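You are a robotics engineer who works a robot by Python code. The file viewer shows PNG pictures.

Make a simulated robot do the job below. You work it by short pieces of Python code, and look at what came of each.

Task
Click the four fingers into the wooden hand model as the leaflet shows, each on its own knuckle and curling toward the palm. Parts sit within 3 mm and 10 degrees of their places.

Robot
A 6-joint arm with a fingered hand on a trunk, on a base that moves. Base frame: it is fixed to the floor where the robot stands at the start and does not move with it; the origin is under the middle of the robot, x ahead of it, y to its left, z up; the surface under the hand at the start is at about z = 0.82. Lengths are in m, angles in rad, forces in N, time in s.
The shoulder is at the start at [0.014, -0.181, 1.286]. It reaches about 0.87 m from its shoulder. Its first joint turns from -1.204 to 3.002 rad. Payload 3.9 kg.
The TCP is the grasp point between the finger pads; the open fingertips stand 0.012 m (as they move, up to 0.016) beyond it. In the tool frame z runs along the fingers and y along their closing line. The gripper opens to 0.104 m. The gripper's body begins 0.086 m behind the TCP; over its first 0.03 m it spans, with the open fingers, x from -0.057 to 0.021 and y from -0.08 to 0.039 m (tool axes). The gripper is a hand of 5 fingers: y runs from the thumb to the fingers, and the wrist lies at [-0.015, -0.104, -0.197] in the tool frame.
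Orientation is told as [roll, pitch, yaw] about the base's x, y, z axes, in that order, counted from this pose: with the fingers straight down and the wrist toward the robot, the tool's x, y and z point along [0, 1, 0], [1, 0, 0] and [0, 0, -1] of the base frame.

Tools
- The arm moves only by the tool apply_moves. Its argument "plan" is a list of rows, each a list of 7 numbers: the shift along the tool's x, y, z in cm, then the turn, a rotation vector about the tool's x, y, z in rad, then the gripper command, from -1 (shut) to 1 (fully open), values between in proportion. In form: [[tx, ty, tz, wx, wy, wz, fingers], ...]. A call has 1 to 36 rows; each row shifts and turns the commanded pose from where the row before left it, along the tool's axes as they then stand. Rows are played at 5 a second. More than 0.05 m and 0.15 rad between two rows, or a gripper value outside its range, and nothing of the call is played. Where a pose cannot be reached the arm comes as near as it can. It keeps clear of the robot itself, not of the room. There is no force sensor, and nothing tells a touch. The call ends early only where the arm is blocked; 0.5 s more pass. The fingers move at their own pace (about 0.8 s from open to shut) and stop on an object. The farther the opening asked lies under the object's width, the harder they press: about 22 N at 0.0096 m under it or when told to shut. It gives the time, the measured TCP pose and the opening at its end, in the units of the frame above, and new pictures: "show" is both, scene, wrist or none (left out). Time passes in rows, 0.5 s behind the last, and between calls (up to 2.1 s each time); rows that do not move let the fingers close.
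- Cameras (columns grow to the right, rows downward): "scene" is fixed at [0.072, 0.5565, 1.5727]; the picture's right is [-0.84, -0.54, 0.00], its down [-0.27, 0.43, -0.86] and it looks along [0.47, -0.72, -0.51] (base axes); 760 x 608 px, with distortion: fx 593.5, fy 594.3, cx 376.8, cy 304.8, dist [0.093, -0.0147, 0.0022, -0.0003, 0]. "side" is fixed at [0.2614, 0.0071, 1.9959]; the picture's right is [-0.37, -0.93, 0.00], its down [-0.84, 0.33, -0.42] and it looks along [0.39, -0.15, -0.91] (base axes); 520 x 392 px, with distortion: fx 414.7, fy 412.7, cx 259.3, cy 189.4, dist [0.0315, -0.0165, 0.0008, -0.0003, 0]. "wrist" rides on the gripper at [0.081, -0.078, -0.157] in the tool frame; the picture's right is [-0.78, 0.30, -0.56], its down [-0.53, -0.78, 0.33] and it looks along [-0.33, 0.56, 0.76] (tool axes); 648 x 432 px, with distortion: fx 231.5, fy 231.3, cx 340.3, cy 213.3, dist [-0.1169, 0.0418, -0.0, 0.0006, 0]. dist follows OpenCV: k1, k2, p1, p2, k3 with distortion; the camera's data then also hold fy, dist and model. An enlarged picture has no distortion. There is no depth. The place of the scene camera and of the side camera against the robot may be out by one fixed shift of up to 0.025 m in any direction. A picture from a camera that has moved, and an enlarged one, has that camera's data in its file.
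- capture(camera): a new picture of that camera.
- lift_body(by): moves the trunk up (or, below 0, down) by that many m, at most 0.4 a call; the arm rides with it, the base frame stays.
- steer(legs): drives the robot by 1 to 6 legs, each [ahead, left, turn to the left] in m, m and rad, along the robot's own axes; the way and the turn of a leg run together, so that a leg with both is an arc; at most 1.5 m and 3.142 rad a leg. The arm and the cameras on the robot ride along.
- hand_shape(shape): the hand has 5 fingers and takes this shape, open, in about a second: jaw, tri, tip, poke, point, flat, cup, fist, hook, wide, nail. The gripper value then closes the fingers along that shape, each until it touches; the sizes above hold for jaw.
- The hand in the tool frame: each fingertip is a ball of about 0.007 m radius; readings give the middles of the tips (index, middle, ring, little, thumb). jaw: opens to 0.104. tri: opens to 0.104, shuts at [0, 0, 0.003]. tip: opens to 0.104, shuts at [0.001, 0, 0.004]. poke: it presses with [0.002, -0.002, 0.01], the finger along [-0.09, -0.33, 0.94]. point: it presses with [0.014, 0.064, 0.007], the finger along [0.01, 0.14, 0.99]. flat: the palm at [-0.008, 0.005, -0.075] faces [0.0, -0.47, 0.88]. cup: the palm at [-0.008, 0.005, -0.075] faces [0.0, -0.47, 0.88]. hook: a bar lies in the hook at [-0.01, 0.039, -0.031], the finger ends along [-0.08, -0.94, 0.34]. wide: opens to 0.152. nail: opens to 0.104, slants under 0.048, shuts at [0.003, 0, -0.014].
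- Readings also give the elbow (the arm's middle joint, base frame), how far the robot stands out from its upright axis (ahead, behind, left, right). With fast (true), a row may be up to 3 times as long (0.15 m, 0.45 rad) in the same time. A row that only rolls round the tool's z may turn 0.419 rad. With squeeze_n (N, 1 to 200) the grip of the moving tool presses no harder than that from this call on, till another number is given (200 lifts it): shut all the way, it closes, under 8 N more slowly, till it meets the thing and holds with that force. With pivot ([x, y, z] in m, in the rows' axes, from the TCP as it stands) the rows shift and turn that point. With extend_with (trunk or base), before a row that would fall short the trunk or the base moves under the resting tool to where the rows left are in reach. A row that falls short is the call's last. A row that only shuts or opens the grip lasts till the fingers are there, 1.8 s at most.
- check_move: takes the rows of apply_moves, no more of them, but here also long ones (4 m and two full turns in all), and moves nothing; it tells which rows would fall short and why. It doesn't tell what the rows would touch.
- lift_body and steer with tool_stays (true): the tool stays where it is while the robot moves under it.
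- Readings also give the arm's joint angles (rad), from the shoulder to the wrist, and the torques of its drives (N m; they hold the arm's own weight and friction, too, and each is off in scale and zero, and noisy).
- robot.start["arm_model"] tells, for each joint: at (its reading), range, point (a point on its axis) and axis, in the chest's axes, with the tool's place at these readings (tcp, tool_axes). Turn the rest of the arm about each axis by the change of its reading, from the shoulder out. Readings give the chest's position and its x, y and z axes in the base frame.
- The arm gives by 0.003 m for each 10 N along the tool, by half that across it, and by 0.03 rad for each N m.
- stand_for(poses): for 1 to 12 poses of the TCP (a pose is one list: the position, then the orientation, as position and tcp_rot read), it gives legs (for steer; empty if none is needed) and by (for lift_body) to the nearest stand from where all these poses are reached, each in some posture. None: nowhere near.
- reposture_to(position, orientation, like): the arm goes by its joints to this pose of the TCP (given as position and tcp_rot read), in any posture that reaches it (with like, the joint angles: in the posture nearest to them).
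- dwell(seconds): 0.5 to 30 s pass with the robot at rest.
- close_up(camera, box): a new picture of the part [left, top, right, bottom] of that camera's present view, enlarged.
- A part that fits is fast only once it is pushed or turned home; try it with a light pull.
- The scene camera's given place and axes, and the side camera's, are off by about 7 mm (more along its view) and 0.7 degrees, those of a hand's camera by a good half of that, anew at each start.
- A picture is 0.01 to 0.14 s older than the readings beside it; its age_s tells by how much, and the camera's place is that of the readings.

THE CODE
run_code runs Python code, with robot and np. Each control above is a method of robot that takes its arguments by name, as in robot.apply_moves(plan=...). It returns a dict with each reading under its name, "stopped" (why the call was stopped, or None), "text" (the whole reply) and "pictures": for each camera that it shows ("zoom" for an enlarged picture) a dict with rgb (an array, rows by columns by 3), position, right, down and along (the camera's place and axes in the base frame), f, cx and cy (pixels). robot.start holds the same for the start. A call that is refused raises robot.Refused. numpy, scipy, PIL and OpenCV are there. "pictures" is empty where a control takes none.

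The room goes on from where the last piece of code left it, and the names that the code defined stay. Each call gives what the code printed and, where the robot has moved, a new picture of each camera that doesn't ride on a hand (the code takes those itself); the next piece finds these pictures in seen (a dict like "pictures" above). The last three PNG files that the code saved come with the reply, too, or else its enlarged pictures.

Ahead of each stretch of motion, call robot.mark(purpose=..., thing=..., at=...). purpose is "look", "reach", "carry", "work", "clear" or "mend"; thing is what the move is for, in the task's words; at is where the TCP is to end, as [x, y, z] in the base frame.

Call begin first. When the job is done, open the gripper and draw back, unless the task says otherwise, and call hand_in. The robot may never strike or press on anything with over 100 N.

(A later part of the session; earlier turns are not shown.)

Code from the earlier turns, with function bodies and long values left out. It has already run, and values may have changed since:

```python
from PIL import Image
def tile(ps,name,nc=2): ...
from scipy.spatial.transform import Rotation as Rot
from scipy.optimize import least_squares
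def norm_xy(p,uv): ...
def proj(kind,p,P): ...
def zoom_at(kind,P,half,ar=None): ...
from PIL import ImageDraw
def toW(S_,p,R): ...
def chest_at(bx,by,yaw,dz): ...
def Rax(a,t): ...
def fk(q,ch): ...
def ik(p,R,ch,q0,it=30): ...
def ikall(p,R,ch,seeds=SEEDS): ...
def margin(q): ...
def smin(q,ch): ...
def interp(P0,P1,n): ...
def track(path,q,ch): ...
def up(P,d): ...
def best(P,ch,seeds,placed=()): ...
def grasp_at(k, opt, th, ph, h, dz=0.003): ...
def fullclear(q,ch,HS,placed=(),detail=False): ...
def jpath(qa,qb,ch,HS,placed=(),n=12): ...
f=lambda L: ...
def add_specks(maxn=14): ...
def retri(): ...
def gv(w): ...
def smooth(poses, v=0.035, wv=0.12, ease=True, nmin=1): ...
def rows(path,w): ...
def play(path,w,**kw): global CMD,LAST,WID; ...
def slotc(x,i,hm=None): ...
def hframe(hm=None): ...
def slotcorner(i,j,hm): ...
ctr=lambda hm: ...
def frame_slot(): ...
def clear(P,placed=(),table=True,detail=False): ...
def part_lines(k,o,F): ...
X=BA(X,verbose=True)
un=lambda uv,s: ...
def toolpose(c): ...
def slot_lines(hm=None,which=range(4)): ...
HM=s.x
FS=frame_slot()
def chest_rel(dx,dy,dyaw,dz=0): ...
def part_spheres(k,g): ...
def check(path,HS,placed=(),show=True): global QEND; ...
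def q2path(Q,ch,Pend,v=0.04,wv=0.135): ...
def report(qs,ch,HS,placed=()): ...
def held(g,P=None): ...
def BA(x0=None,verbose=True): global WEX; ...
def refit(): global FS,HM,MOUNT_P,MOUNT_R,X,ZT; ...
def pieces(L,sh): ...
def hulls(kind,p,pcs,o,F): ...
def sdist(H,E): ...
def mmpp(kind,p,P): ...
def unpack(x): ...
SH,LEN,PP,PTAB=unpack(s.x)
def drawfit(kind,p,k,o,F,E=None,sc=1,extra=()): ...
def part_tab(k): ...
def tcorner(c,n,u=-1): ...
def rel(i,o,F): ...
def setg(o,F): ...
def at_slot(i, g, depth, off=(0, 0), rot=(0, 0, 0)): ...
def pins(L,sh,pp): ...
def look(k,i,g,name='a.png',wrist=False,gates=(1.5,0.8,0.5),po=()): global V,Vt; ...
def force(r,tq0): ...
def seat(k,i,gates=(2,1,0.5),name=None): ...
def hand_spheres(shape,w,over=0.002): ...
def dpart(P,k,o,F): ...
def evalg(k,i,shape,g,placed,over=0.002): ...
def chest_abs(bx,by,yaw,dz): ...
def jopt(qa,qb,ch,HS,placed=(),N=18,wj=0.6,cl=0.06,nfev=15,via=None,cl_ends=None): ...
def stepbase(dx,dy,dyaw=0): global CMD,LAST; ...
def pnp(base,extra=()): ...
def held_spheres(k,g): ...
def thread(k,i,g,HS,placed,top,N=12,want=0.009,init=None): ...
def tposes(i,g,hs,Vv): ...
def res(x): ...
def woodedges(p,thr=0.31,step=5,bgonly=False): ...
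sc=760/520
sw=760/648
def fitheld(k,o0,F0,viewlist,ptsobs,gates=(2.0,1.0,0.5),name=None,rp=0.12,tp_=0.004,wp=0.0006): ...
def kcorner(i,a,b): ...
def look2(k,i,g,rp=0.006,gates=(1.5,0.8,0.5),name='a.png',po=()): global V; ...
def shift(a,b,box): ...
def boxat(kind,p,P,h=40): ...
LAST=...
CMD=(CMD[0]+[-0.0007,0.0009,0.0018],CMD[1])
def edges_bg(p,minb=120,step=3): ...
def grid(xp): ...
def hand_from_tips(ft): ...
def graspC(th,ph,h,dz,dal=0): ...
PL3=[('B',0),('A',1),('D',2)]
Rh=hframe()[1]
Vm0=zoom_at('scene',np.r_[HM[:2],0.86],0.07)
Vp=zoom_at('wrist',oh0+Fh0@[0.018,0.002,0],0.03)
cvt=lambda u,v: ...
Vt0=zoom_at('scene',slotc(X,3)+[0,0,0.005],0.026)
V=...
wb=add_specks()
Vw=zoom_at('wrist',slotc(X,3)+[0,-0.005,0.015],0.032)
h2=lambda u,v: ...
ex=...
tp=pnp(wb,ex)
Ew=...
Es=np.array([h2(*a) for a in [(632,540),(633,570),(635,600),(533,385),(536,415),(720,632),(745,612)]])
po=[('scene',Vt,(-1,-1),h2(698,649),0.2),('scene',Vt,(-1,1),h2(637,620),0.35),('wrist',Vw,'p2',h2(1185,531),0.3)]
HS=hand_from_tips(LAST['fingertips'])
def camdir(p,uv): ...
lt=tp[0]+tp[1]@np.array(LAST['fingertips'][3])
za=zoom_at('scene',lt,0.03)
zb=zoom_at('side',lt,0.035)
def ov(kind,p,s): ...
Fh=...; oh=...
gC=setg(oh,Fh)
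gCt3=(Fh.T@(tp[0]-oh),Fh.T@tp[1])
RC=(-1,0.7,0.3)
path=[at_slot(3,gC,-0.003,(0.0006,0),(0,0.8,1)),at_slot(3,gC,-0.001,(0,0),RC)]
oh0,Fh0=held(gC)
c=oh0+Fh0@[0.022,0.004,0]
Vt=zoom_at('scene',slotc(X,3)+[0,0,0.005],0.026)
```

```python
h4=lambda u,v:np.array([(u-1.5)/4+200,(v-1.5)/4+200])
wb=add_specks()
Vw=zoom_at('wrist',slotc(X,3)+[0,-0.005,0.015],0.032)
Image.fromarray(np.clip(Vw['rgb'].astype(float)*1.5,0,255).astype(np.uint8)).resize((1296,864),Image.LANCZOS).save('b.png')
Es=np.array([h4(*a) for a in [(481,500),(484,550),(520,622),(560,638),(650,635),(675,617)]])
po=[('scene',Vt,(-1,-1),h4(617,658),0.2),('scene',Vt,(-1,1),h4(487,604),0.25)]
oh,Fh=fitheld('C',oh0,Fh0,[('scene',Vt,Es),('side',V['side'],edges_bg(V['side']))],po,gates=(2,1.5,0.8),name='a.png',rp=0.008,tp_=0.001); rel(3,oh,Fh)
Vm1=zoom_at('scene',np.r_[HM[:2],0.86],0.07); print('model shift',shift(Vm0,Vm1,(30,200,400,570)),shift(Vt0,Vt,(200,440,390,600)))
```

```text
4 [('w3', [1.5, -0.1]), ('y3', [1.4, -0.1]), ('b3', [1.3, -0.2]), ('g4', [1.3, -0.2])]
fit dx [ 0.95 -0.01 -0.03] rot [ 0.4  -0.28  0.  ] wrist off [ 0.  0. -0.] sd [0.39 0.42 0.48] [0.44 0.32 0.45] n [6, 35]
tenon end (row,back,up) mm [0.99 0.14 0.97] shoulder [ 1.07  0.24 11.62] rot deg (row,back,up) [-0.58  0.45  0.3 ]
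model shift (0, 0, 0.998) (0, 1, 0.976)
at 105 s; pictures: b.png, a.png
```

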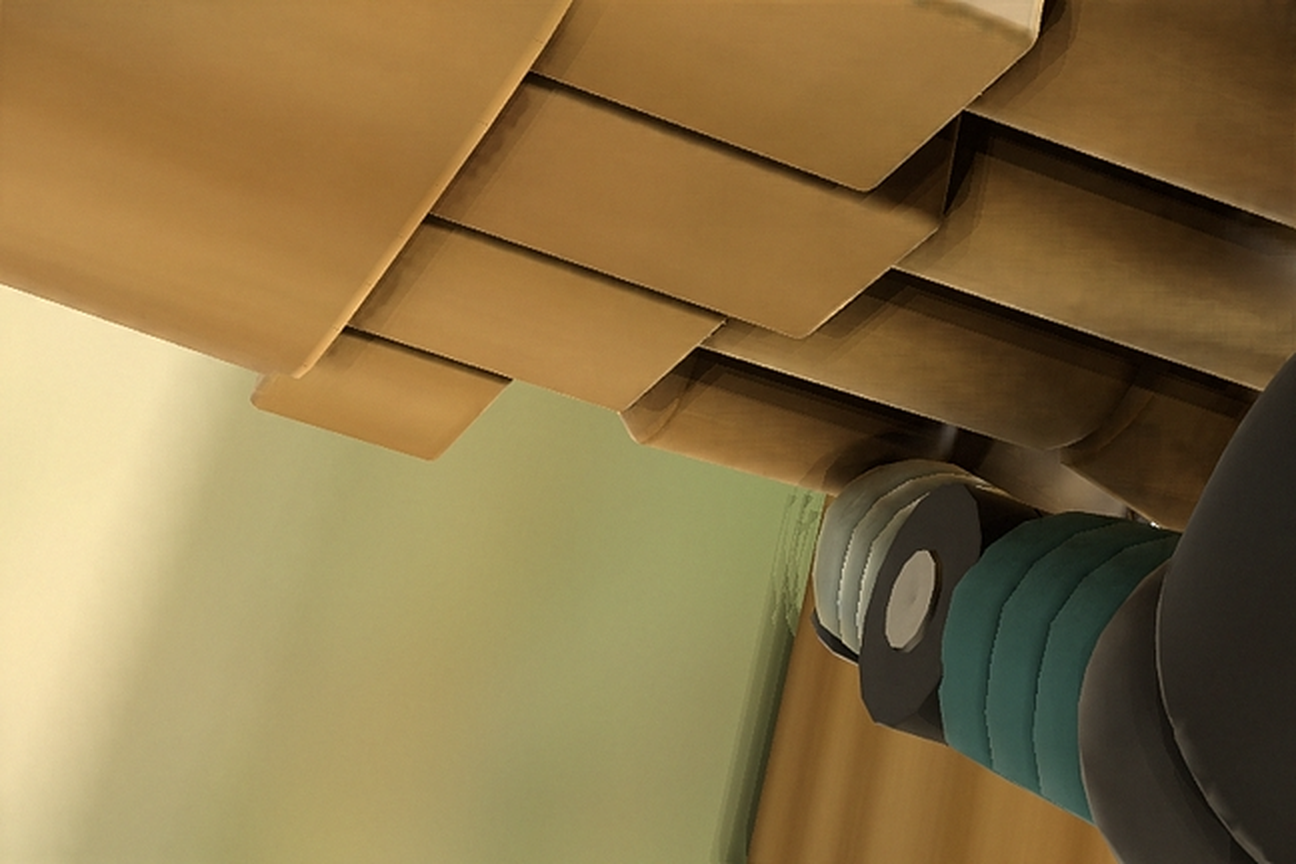

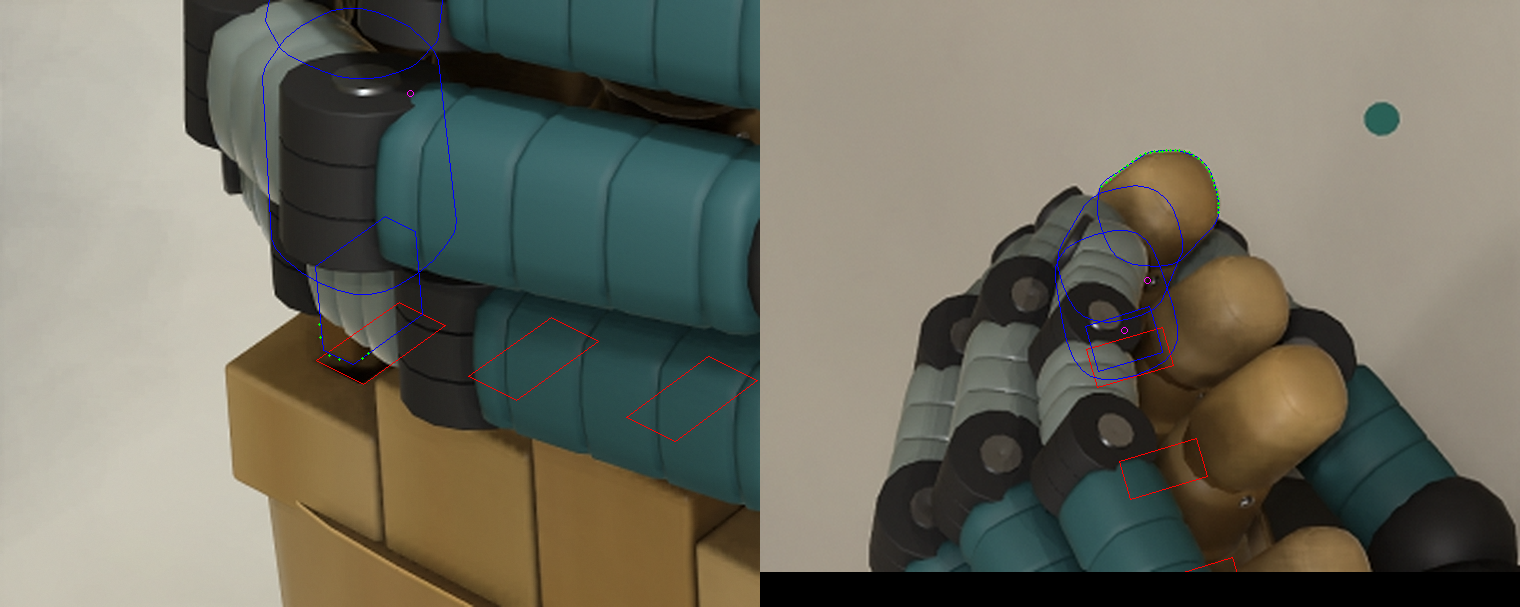

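```python
ex=[(Vw,kcorner(0,1,-1),h2(870,193),1.2e-3),(Vw,kcorner(1,-1,-1),h2(941,226),1.2e-3),(Vw,kcorner(1,1,-1),h2(803,339),1.2e-3),(Vw,kcorner(2,1,-1),h2(621,412),1.2e-3),(Vw,kcorner(3,1,-1),h2(433,461),1.2e-3)]
tp=pnp(wb,ex); print([np.round(proj('wrist',Vw,e[1])[0]-e[2],1) for e in ex])
Ew=np.array([h2(*a) for a in [(645,444),(672,451),(700,459),(730,467),(760,475),(790,483),(820,491),(625,422),(634,438)]])
oh,Fh=fitheld('C',oh0,Fh0,[('scene',Vt,Es),('wrist',Vw,Ew),('side',V['side'],edges_bg(V['side']))],po,gates=(2,1.5,0.8),rp=0.008,tp_=0.001,wp=0.0003); rel(3,oh,Fh)
te=(oh+Fh@[-SH[11],0,0]-slotc(X,3))@Rh
if abs(te[0]-0.001)<0.0005 and abs(te[1])<0.0007:
    gC=setg(oh,Fh); RC=(-0.8,0.6,0.3); tq0=np.array(LAST['joint torques']); Vt0=Vt; Vs0=V['side']
    robot.mark(purpose='work',thing='little finger',at=at_slot(3,gC,0.0101)[0].tolist())
    r=play([at_slot(3,gC,d,(0,0),RC) for d in (-0.001,-0.0005,0.001,0.003,0.0055)],0.007)
    print(force(r,tq0)); print(np.round(LAST['fingertips'],4))
    oh0,Fh0=held(gC)
    Vt=zoom_at('scene',slotc(X,3)+[0,0,0.005],0.026); V['side']=zoom_at('side',c,0.042)
    print('model shift',shift(Vt0,Vt,(200,470,390,600)))
    wb=add_specks(); tp=pnp(wb); Vw=zoom_at('wrist',slotc(X,3)+[0,-0.005,0.015],0.032)
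    tile([drawfit('scene',Vt,'C',oh0,Fh0,extra=slot_lines()),drawfit('side',V['side'],'C',oh0,Fh0,sc=sc),drawfit('wrist',Vw,'C',oh0,Fh0,sc=sw)],'a.png')
```

```text
extra [-0.0051 -2.2912 -1.0838  4.4978  1.9901  1.1523] tool-CMD mm [ 1.02 -2.01 -1.04] [ 0.29 -0.12  0.01]
[array([-0.7,  0.3]), array([ 0.5, -1.8]), array([-1.5,  0.6]), array([-0.4,  1.4]), array([0.6, 2.3])]
fit dx [0.83 0.12 0.11] rot [ 0.53 -0.21  0.03] wrist off [-0.03  0.11 -0.02] sd [0.24 0.25 0.29] [0.29 0.25 0.45] n [6, 9, 35]
tenon end (row,back,up) mm [0.85 0.29 1.11] shoulder [ 0.95  0.37 11.76] rot deg (row,back,up) [-0.46  0.53  0.33]
t 106.7 stopped None pos [ 0.595  -0.0534  1.0133] err mm [ 0.5  0.1 -0.6] rot err deg [ 0.06  0.21 -0.15] width 0.0114 q [ 0.42  0.31  0.    1.77  1.23 -0.81 -2.08] chest [-0.0683, 0.1808, 1.2277]
(array([-1.8757, -0.707 ,  1.252 ]), array([ 0.25,  0.59, -0.9 ,  0.09, -0.18,  0.03]))
[[ 0.0063  0.0135  0.0036]
 [-0.0108  0.0144  0.0037]
 [-0.0268  0.0104  0.0003]
 [-0.0422  0.0095 -0.0115]
 [ 0.0007 -0.0116  0.0032]]
model shift (0, 0, 0.999)
4 [('w3', [2.3, -1.9]), ('y3', [2.2, -1.9]), ('b3', [2.4, -2.3]), ('g4', [2.5, -2.4])]
extra [ 0.8785 -1.2816 -1.0148 -0.6206  0.3015 -3.3701] tool-CMD mm [ 1.64 -0.72 -1.48] [ 0.05  0.19 -0.28]
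at 107 s; pictures: scene, side, a.png
```

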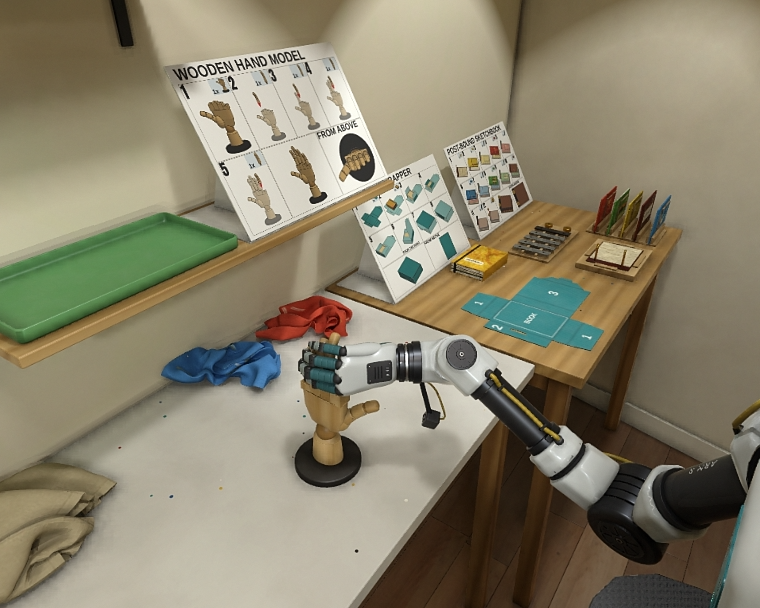

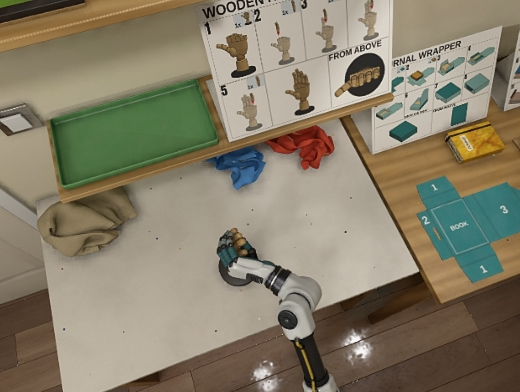

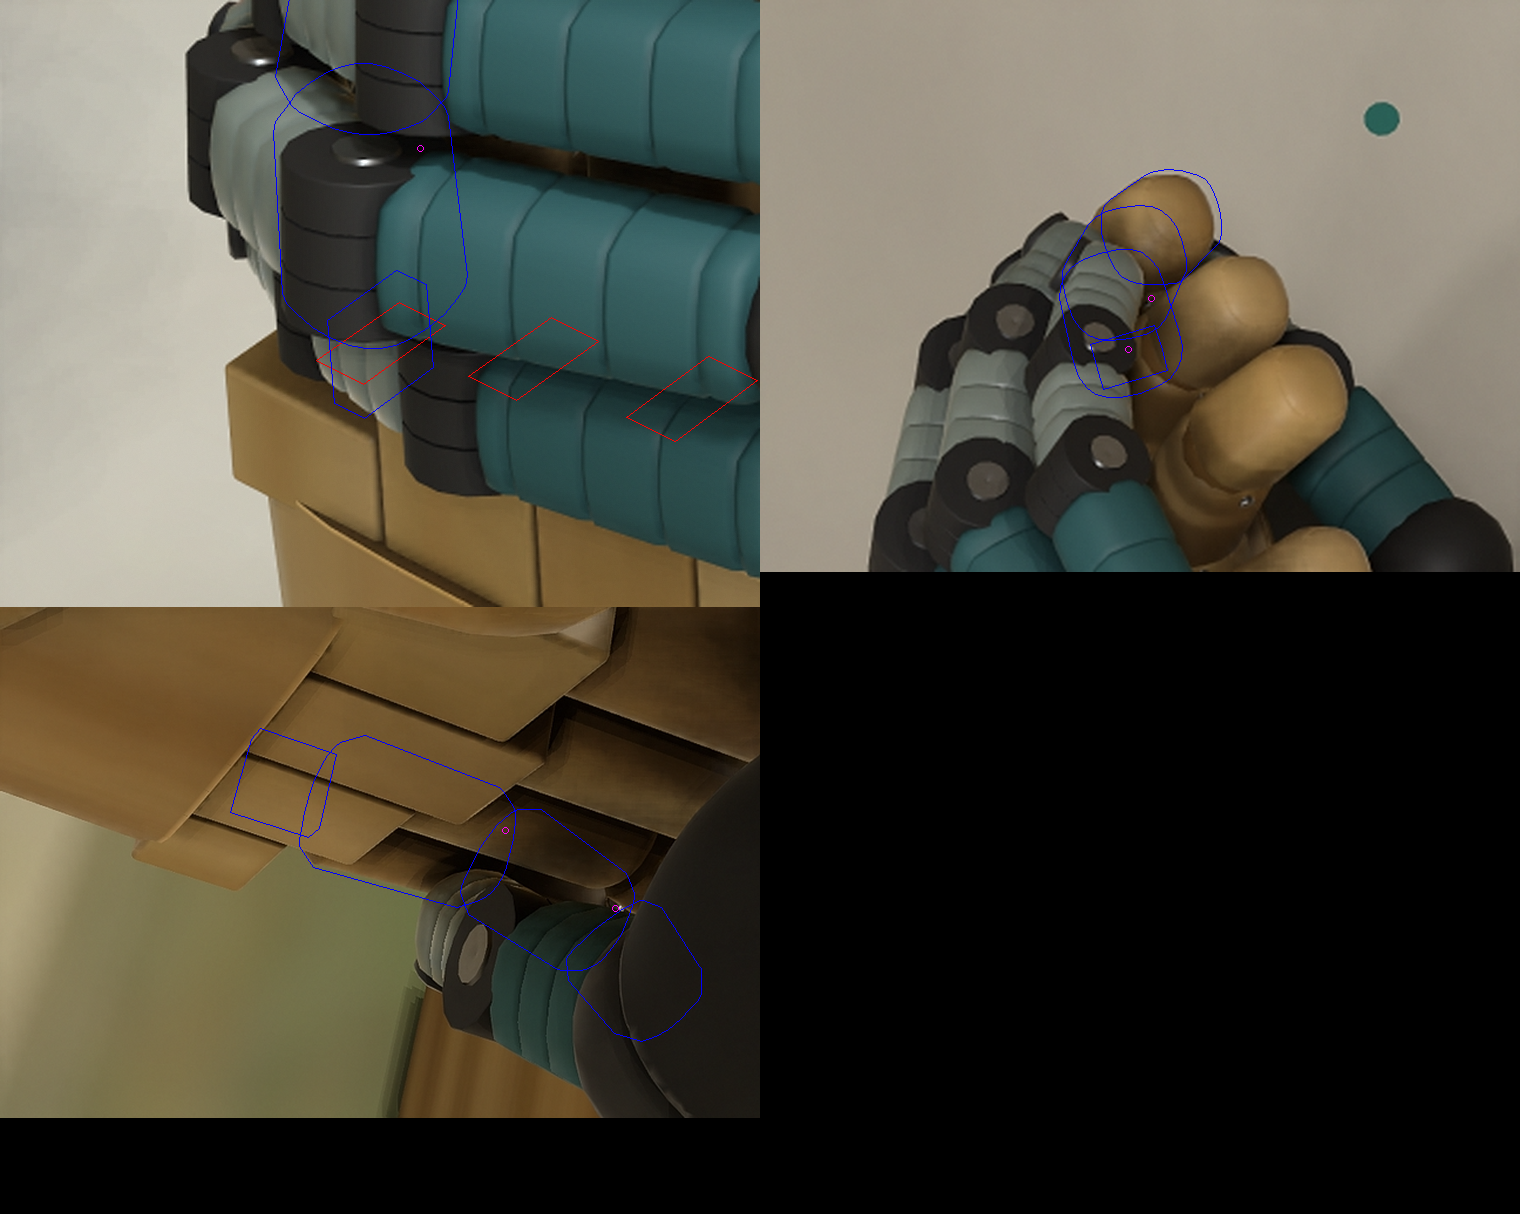

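```python
RC=(-0.4,0.5,0.3)
r=play([at_slot(3,gC,d,(0,0),RC) for d in (0.0085,0.0115,0.0145,0.017)],0.007)
print(force(r,tq0)); print(np.round(LAST['fingertips'],4))
Vt1=zoom_at('scene',slotc(X,3)+[0,0,0.005],0.026); Vs1=zoom_at('side',c,0.042)
print('model shift',shift(Vt0,Vt1,(200,480,390,600)),'ring tip',shift(Vs0,Vs1,(300,170,365,230)))
wb=add_specks(); tp=pnp(wb); Vw1=zoom_at('wrist',slotc(X,3)+[0,-0.005,0.015],0.032)
oS=slotc(X,3)+[0,0,0.0005]
tile([drawfit('scene',Vt1,'C',oS,FS,extra=slot_lines()),drawfit('side',Vs1,'C',oS,FS,sc=sc),drawfit('wrist',Vw1,'C',oS,FS,sc=sw),Vw1],'a.png')
```

```text
t 108.0 stopped None pos [ 0.5953 -0.0525  1.0067] err mm [0.9 1.3 4.3] rot err deg [-0.03 -0.58 -0.3 ] width 0.0122 q [ 0.41  0.31  0.    1.75  1.26 -0.79 -2.12] chest [-0.0696, 0.1808, 1.2278]
(array([ 0.2367, -2.2073,  7.7314]), array([-4.29, -0.66, -3.32, -0.03, -1.63,  0.26]))
[[ 0.0064  0.013   0.0046]
 [-0.0108  0.0144  0.0037]
 [-0.0268  0.0104  0.0003]
 [-0.0429  0.0108 -0.0121]
 [-0.0007 -0.0123  0.0024]]
model shift (0, 0, 0.999) ring tip (0, 99, 0.723)
4 [('w3', [4.4, -1.5]), ('y3', [4.4, -1.4]), ('b3', [4.6, -1.7]), ('g4', [4.7, -1.8])]
extra [ 0.996  -1.8112 -2.486  -1.1921  0.8309 -3.2757] tool-CMD mm [ 0.97 -0.84  2.72] [-0.12 -0.46 -0.37]
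at 108 s; pictures: scene, side, a.png
```

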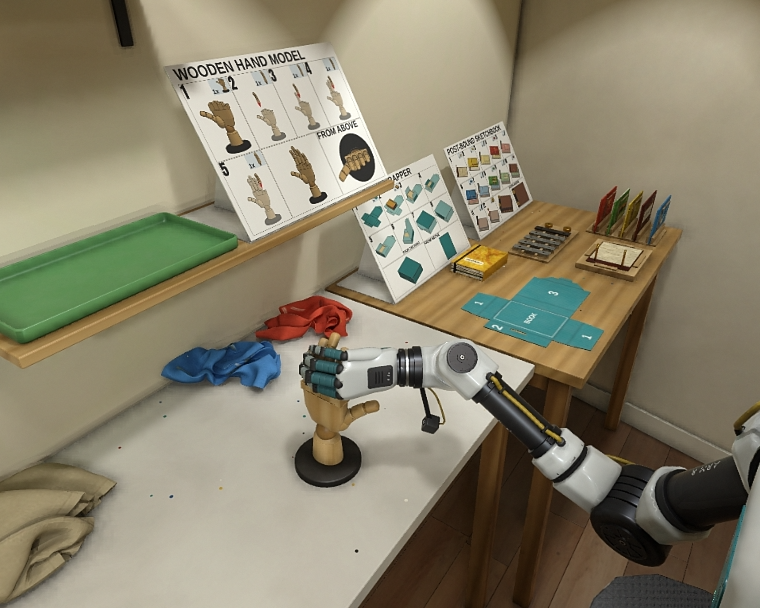

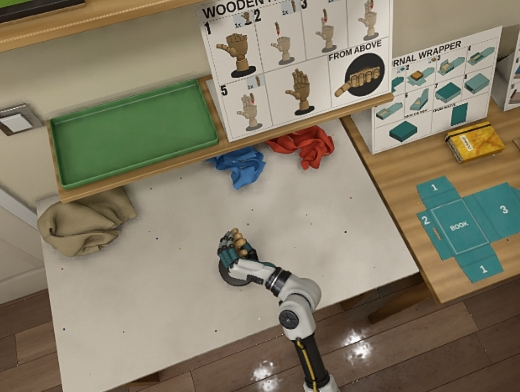

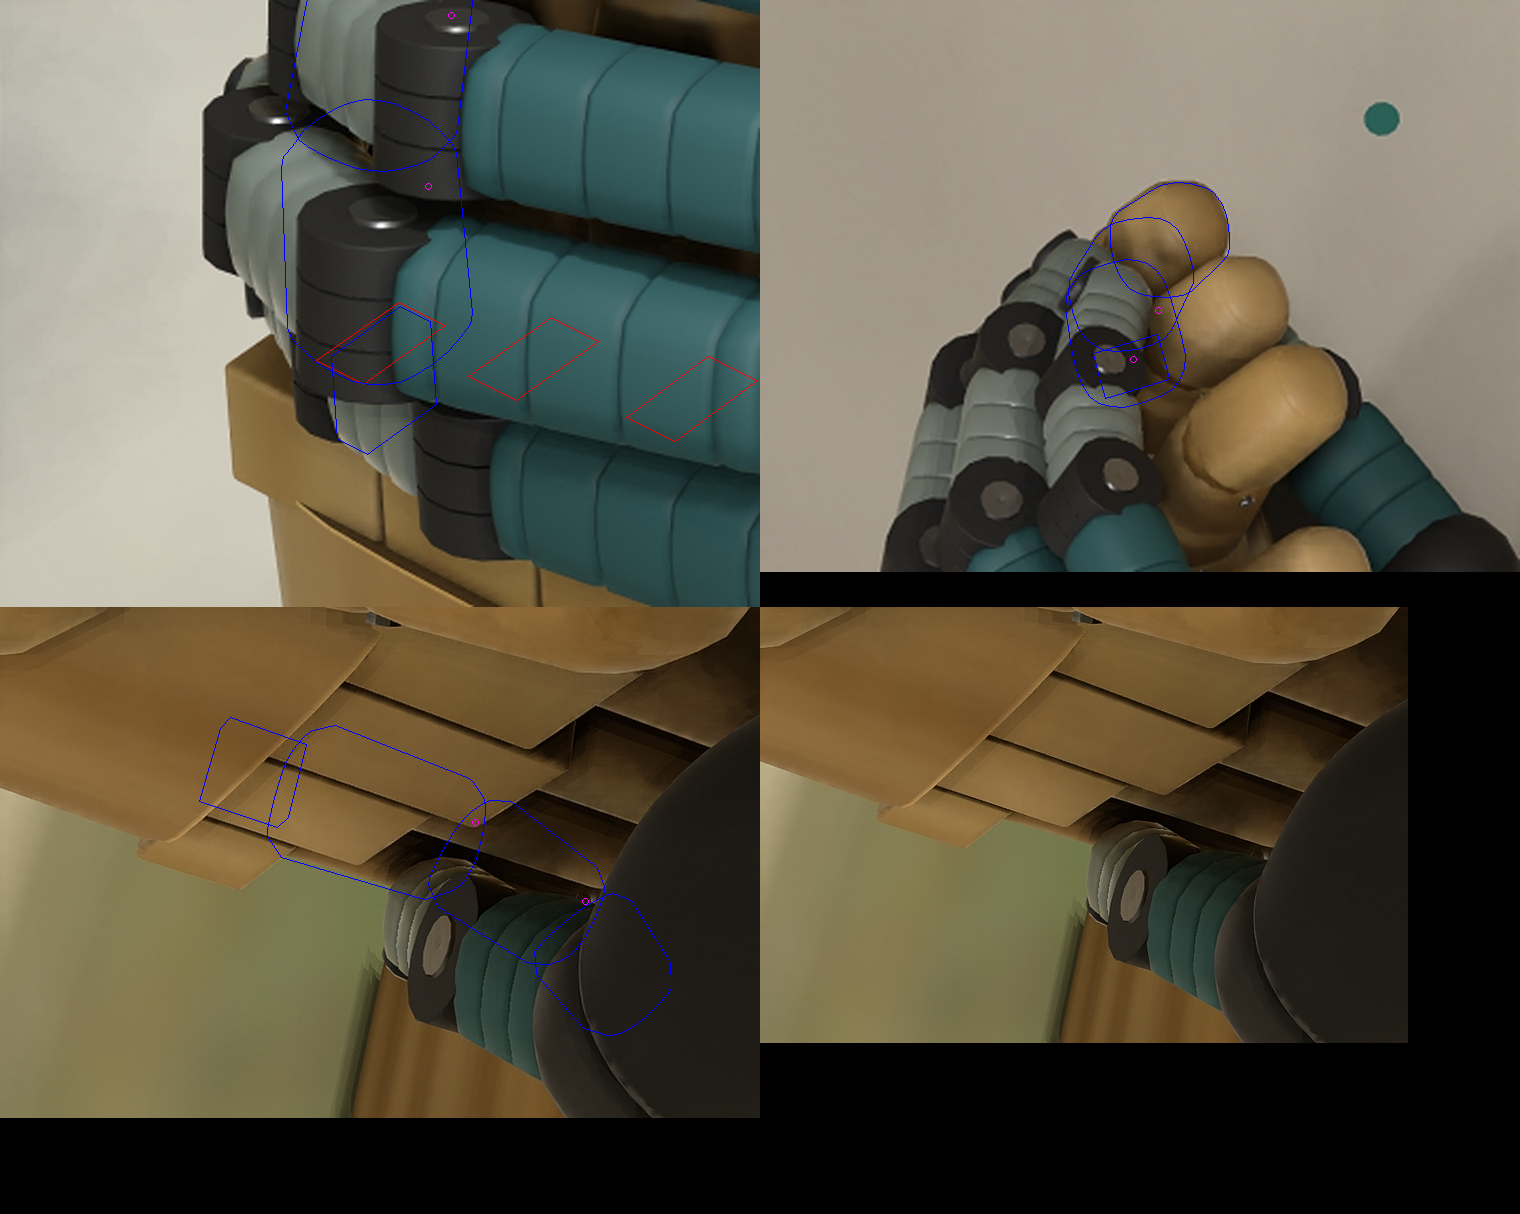

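```python
r=play([at_slot(3,gC,d,(0,0),RC) for d in (0.012,0.009,0.0072)],0.007)
print(force(r,tq0)); print(np.round(LAST['fingertips'],4))
Vt2=zoom_at('scene',slotc(X,3)+[0,0,0.005],0.026); Vs2=zoom_at('side',c,0.042)
print('model shift',shift(Vt0,Vt2,(200,480,390,600)),'gripper',shift(Vt1,Vt2,(300,200,520,380)))
print('little tip',shift(Vs1,Vs2,(250,110,330,170)),'ring tip',shift(Vs1,Vs2,(320,172,372,232)),'ring vs before',shift(Vs0,Vs2,(330,180,372,232)),'gripper side',shift(Vs1,Vs2,(140,290,260,370)))
tile([Vt1,Vt2,drawfit('side',Vs1,'C',oS,FS,sc=sc),drawfit('side',Vs2,'C',oS,FS,sc=sc)],'a.png')
```

```text
t 109.1 stopped None pos [ 0.5931 -0.0527  1.0099] err mm [-1.3  1.1 -2.3] rot err deg [ 0.01  0.21 -0.11] width 0.0133 q [ 0.41  0.31  0.    1.77  1.24 -0.8  -2.08] chest [-0.0688, 0.1802, 1.2288]
(array([-3.1641, -0.1098, -2.3844]), array([ 2.09,  0.01,  0.83,  0.06,  0.69, -0.06]))
[[ 0.0068  0.012   0.0023]
 [-0.0114  0.0131  0.0036]
 [-0.0271  0.0093 -0.0001]
 [-0.0424  0.0111 -0.0127]
 [ 0.0032 -0.0098  0.0019]]
model shift (-15, 0, 0.966) gripper (5, -35, 0.991)
little tip (-4, -4, 0.968) ring tip (-8, -2, 0.872) ring vs before (89, -8, 0.84) gripper side (-7, -2, 0.897)
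at 109 s; pictures: scene, side, a.png
```

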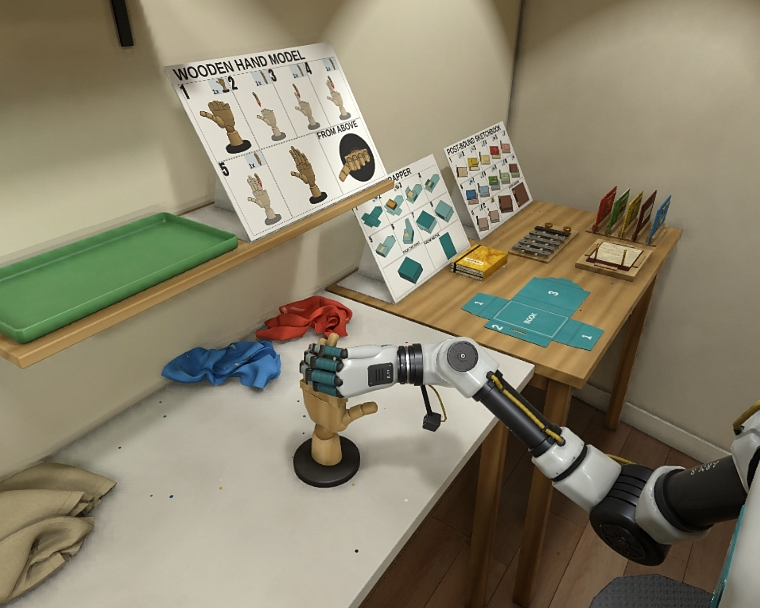

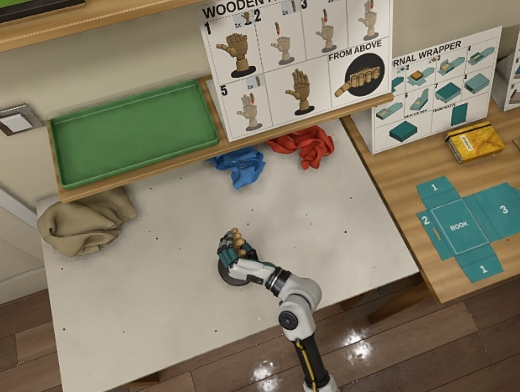

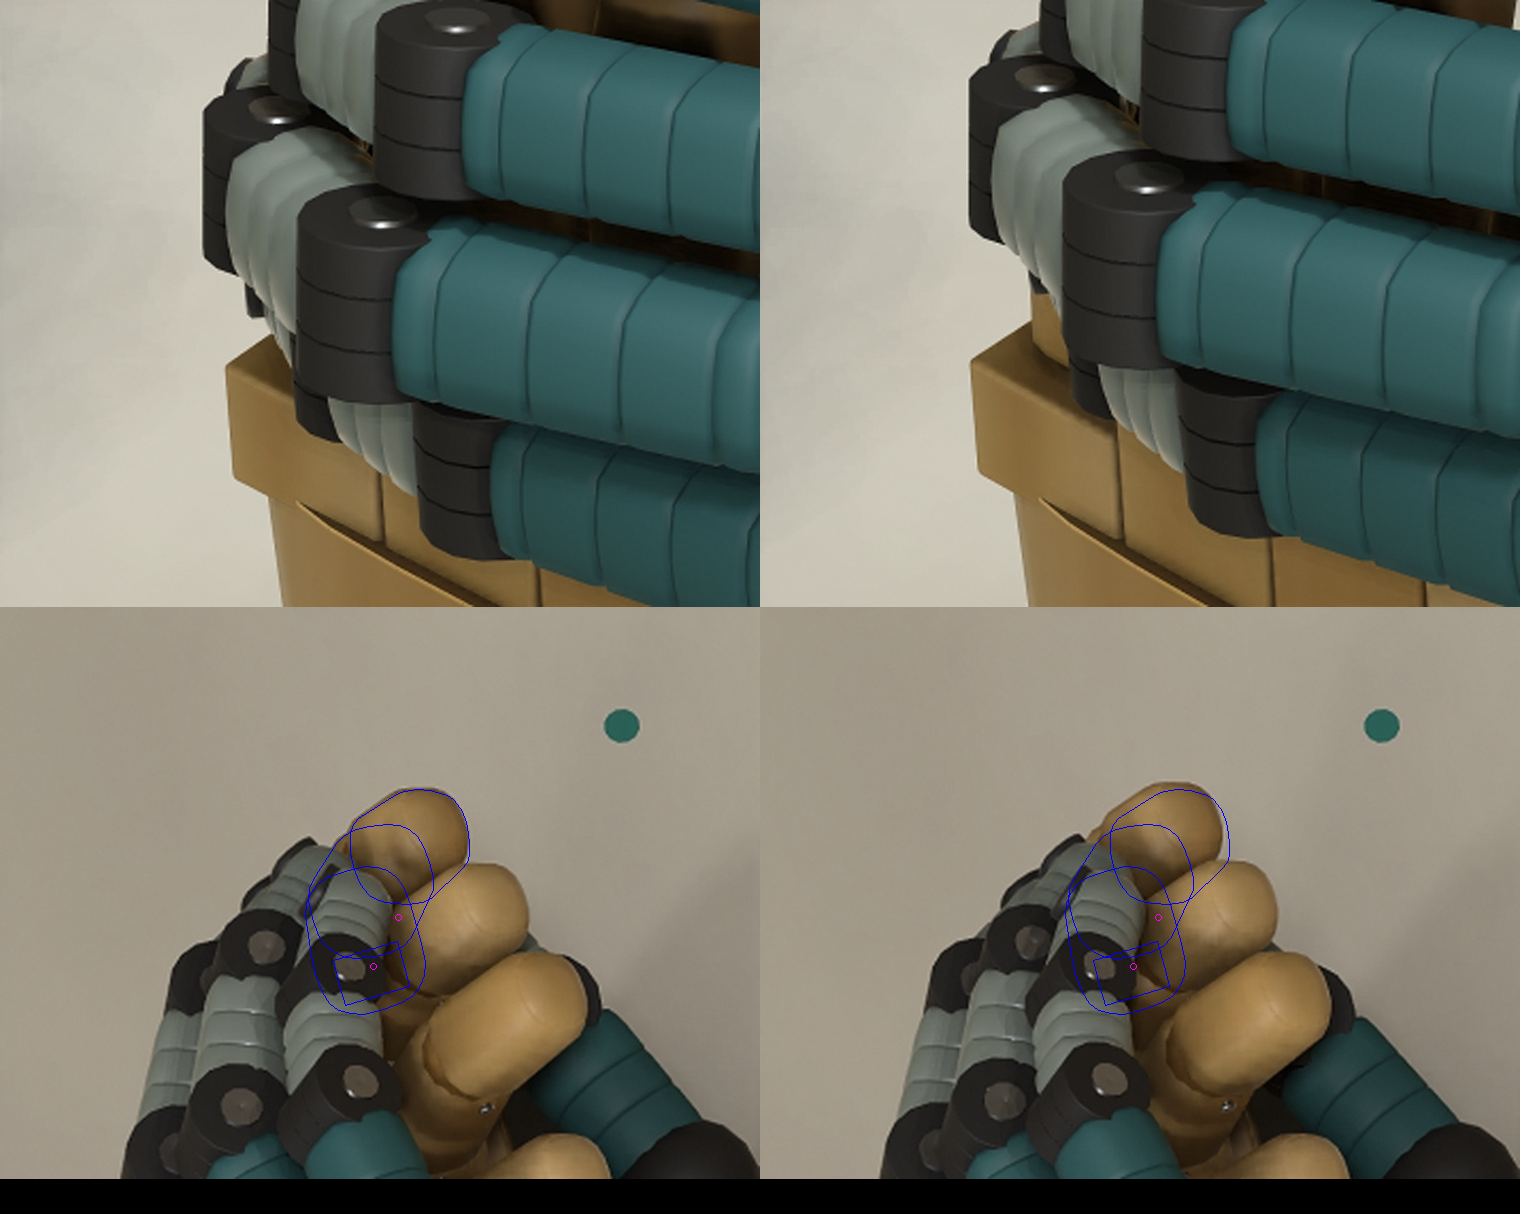

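```python
Vm2=zoom_at('scene',np.r_[HM[:2],0.86],0.07)
print('stand shift px',shift(Vm0,Vm2,(30,400,400,570)),'mm/px',mmpp('scene',Vm2,np.r_[HM[:2],0.83]))
pd=zoom_at('side',slotc(X,1)+[0,-0.005,0.04],0.055); ps=zoom_at('scene',slotc(X,1)+[0,0,0.0],0.1)
E=woodedges(pd,step=3)
HM0=np.array(HM,float); p3_=slotc(X,3)
ALL=PL3+[('C',3)]
def mv(x,k,i):
    R_=Rot.from_rotvec([0,0,x[2]]).as_matrix(); return p3_+[x[0],x[1],0]+R_@(slotc(X,i)+[0,0,0.0005]-p3_),R_@FS
def res(x,sel=None):
    D_=np.array([sdist(hulls('side',pd,pieces(LEN[k],SH),*mv(x,k,i)),E) for k,i in ALL]); d=np.abs(D_).min(0)
    return d if sel is None else d[sel]
x=np.array([0.001,0.001,np.radians(-3)])
for g_ in (8,4,2):
    sel=res(x)<g_; x=least_squares(res,x,args=(sel,),x_scale=[1e-3,1e-3,.02],loss='soft_l1').x
print(x[:2]*1000,np.degrees(x[2]),sel.sum()); xm=x
im=Image.fromarray(pd['rgb']).resize((1040,784),Image.LANCZOS); d=ImageDraw.Draw(im)
for k,i in ALL:
    for h in hulls('side',pd,pieces(LEN[k],SH),*mv(x,k,i))[2:3]:
        h=(h+0.5)*2-0.5; d.line([tuple(a) for a in np.r_[h,h[:1]]],fill=(0,0,255))
im.save('a.png'); tile([Vm0,Vm2],'b.png'); Image.fromarray(ps['rgb']).save('c.png')
```

```text
stand shift px (-10, 2, 0.997) mm/px 0.23484788304076465
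[1.8792 0.404 ] -1.811548379792056 119
at 109 s; pictures: a.png, b.png, c.png
```

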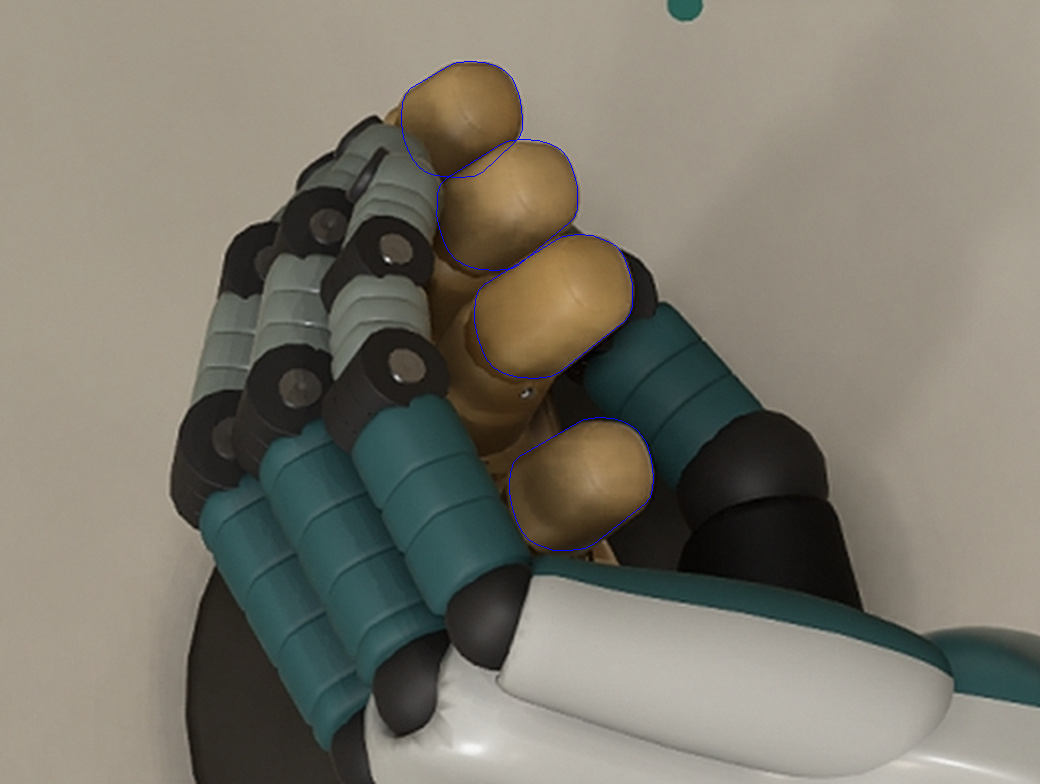

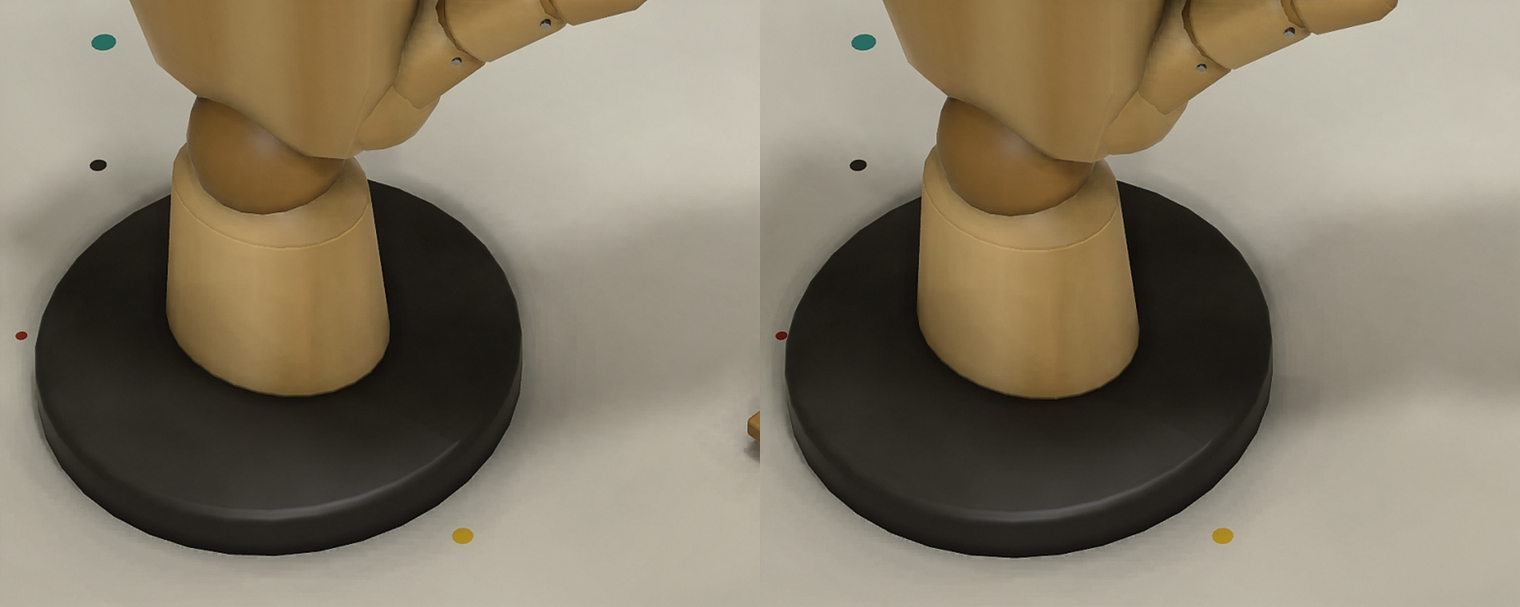

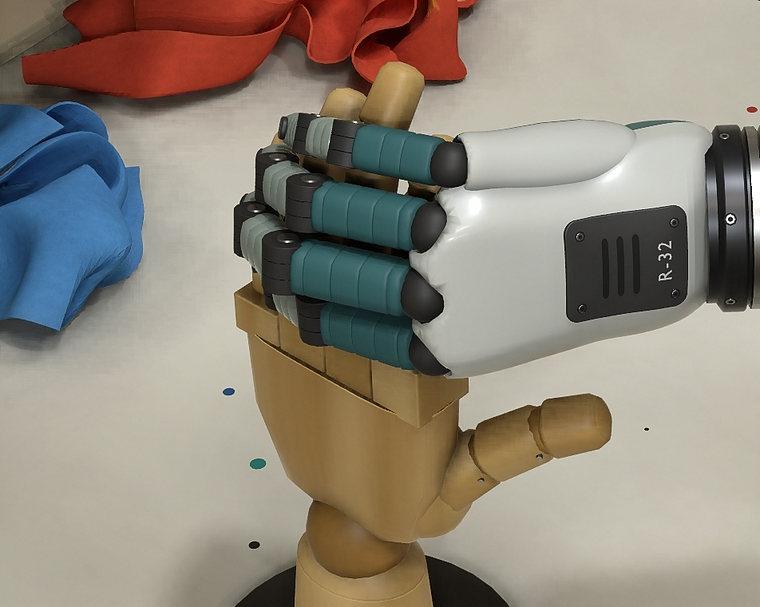

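```python
o_,F_=mv(xm,'B',0)
HM=np.array([o_[0],o_[1],HM0[2]+xm[2]]); FS=frame_slot(); Rh=hframe()[1]; print(HM)
dT=np.array([0.0,-0.001,-0.001])      # true tool minus command, from the wrist fixes
N0=up(CMD,[0,0,-0.0015])
HSn=hand_from_tips(LAST['fingertips'])
print('now',{k:round(float(v)*1000,1) for k,v in clear(toW(HSn,*up(N0,dT)),ALL,detail=True).items()})
for w in (0.046,0.06,0.075):
    H_=hand_spheres('jaw',w)
    for bk,ri in ((0,0.2),(0.004,0.2),(0.008,0.2),(0.004,0.4)):
        o2=[]
        for s in (0,0.012,0.025,0.04,0.06,0.08,0.1,0.12):
            P=up(N0,dT+Rh@(np.array([-s,bk*min(1,s/0.02),s*ri])))
            dd=clear(toW(H_,*P),ALL,detail=True); k=min(dd,key=dd.get); o2.append((k,round(float(dd[k])*1000,1)))
        print(w,bk,ri,o2)
```

```text
[ 0.5416 -0.0467 -0.1059]
now {'table': 95.6, 'shelf': 177.7, 'knuck': 6.1, 'stand': 76.5, 'thumb': 22.0, 'f0': 5.8, 'f1': 2.4, 'f2': -1.9, 'f3': -2.4}
0.046 0 0.2 [('f0', 8.0), ('f0', 11.5), ('f1', 10.9), ('f1', 10.6), ('f0', 13.1), ('f0', 21.7), ('f0', 36.0), ('thumb', 46.2)]
0.046 0.004 0.2 [('f0', 8.0), ('f0', 13.8), ('knuck', 13.1), ('f1', 12.3), ('f0', 12.2), ('f0', 19.0), ('f0', 34.0), ('thumb', 46.0)]
0.046 0.008 0.2 [('f0', 8.0), ('f2', 11.4), ('f1', 9.2), ('f1', 8.3), ('f0', 8.2), ('f0', 16.0), ('f0', 32.2), ('thumb', 46.1)]
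0.046 0.004 0.4 [('f0', 8.0), ('f0', 13.8), ('f1', 13.2), ('f1', 12.3), ('f0', 9.8), ('f0', 15.8), ('f0', 30.8), ('f0', 49.1)]
0.06 0 0.2 [('f0', 8.0), ('f0', 13.1), ('f0', 17.2), ('f1', 17.6), ('f0', 20.0), ('f0', 27.5), ('f0', 39.9), ('thumb', 45.9)]
0.06 0.004 0.2 [('f0', 8.0), ('f0', 15.4), ('knuck', 17.8), ('f1', 19.1), ('f0', 19.1), ('f0', 24.4), ('f0', 37.4), ('thumb', 45.3)]
0.06 0.008 0.2 [('f0', 8.0), ('f0', 16.0), ('knuck', 14.5), ('f1', 15.1), ('f0', 15.1), ('f0', 21.1), ('f0', 35.2), ('thumb', 44.9)]
0.06 0.004 0.4 [('f0', 8.0), ('f0', 15.4), ('f1', 19.5), ('f1', 19.1), ('f0', 16.7), ('f0', 20.5), ('f0', 32.9), ('f0', 50.2)]
0.075 0 0.2 [('f0', 8.0), ('f0', 14.7), ('f0', 19.4), ('f0', 23.3), ('f0', 27.3), ('f0', 34.1), ('thumb', 41.4), ('thumb', 46.4)]
0.075 0.004 0.2 [('f0', 8.0), ('f0', 16.8), ('thumb', 22.1), ('f0', 24.1), ('f0', 26.2), ('f0', 30.7), ('thumb', 40.2), ('thumb', 45.4)]
0.075 0.008 0.2 [('f0', 8.0), ('f0', 16.4), ('f0', 18.8), ('f0', 20.2), ('f0', 22.2), ('f0', 27.1), ('thumb', 39.3), ('thumb', 44.5)]
0.075 0.004 0.4 [('f0', 8.0), ('f0', 16.8), ('f0', 22.8), ('f0', 23.4), ('f0', 23.7), ('f0', 25.6), ('f0', 36.1), ('f0', 52.3)]
at 109 s; pictures: none, as the robot has not moved
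```

```python
Wd=[up(N0,Rh@np.array(v)) for v in ([-0.012,0.003,0.003],[-0.036,0.004,0.008],[-0.068,0.004,0.016],[-0.104,0.002,0.028],[-0.132,0,0.04],[-0.145,0,0.046])]
full=[N0,N0]+Wd; wf=[0.007,0.07,0.07,0.07,0.08,0.104,0.104,0.104]
c1=check([up(P,dT) for P in full[1:]],hand_spheres('jaw',0.07),ALL)
c2=check([up(P,dT) for P in full[1:]],hand_spheres('jaw',0.104),ALL)
cm=robot.check_move(plan=rows(full,wf)); print(cm['text'][:60])
if c1>0.006 and cm['text'].startswith('every row'):
    robot.mark(purpose='clear',thing='little finger',at=Wd[-1][0].tolist())
    r=play(full,wf)
    Vm3=zoom_at('scene',np.r_[HM0[:2],0.86],0.07); print('stand shift px',shift(Vm2,Vm3,(30,400,400,570)))
    for k,i in ALL: seat(k,i)
    za=zoom_at('scene',slotc(X,1)+[0.01,0,0.03],0.07); zb=zoom_at('side',slotc(X,1)+[0.01,0,0.04],0.06); zc=zoom_at('scene',slotc(X,1)+[0.01,0,0.0],0.035); zw=zoom_at('wrist',slotc(X,1)+[0,0,0.02],0.09)
    tile([za,zb,zc,zw],'a.png')
```

```text
7 rows; clear [('f0', 8.0), ('f0', 16.9), ('f0', 22.6), ('f0', 24.7), ('f0', 43.1), ('thumb', 64.3), ('thumb', 74.4)] margin 0.17 smin 0.049 qend [-0.01  0.6   0.    2.34  1.06 -0.61 -1.63]
7 rows; clear [('f0', 8.0), ('f0', 18.7), ('thumb', 25.3), ('thumb', 36.9), ('thumb', 50.8), ('thumb', 66.5), ('thumb', 76.1)] margin 0.17 smin 0.049 qend [-0.01  0.6   0.    2.34  1.06 -0.61 -1.63]
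every row is in reach
fingertips at the last pose, as now be
t 112.7 stopped None pos [ 0.4494 -0.0384  1.0574] err mm [-0.8  0.   0.7] rot err deg [ 0.06 -0.01 -0.03] width 0.0972 q [ 0.    0.56  0.    2.35  1.03 -0.64 -1.62] chest [-0.0691, 0.1799, 1.2278]
stand shift px (0, 0, 0.995)
fit dx [-0.51  0.66  0.51] rot [ 0.41  0.82 -2.22] wrist off [-0.  0.  0.] sd [0.43 0.57 0.3 ] [0.48 0.47 1.25] n [129, 32]
tenon end (row,back,up) mm [ -0.74   0.67 -10.13] shoulder [-0.58  0.61  0.51] rot deg (row,back,up) [ 0.32  0.86 -2.22]
fit dx [0.06 0.48 0.6 ] rot [ 0.24 -0.49  2.77] wrist off [-0.  0. -0.] sd [0.32 0.42 0.26] [0.31 0.33 1.1 ] n [96, 41]
tenon end (row,back,up) mm [  0.09   0.54 -10.05] shoulder [0.01 0.48 0.6 ] rot deg (row,back,up) [ 0.29 -0.46  2.77]
fit dx [-0.39  0.46  0.71] rot [ 0.44  1.1  -3.52] wrist off [ 0.  0. -0.] sd [0.57 0.66 0.36] [0.57 0.77 2.66] n [49, 21]
tenon end (row,back,up) mm [-0.64  0.48 -9.94] shoulder [-0.44  0.42  0.71] rot deg (row,back,up) [ 0.32  1.14 -3.52]
fit dx [-0.75  0.76  0.74] rot [ 0.61  1.15 -0.45] wrist off [ 0.  0. -0.] sd [0.49 0.51 0.27] [0.6  0.74 1.81] n [71, 45]
tenon end (row,back,up) mm [-1.05  0.77 -9.9 ] shoulder [-0.83  0.68  0.74] rot deg (row,back,up) [ 0.48  1.21 -0.45]
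at 121 s; pictures: scene, side, a.png
```

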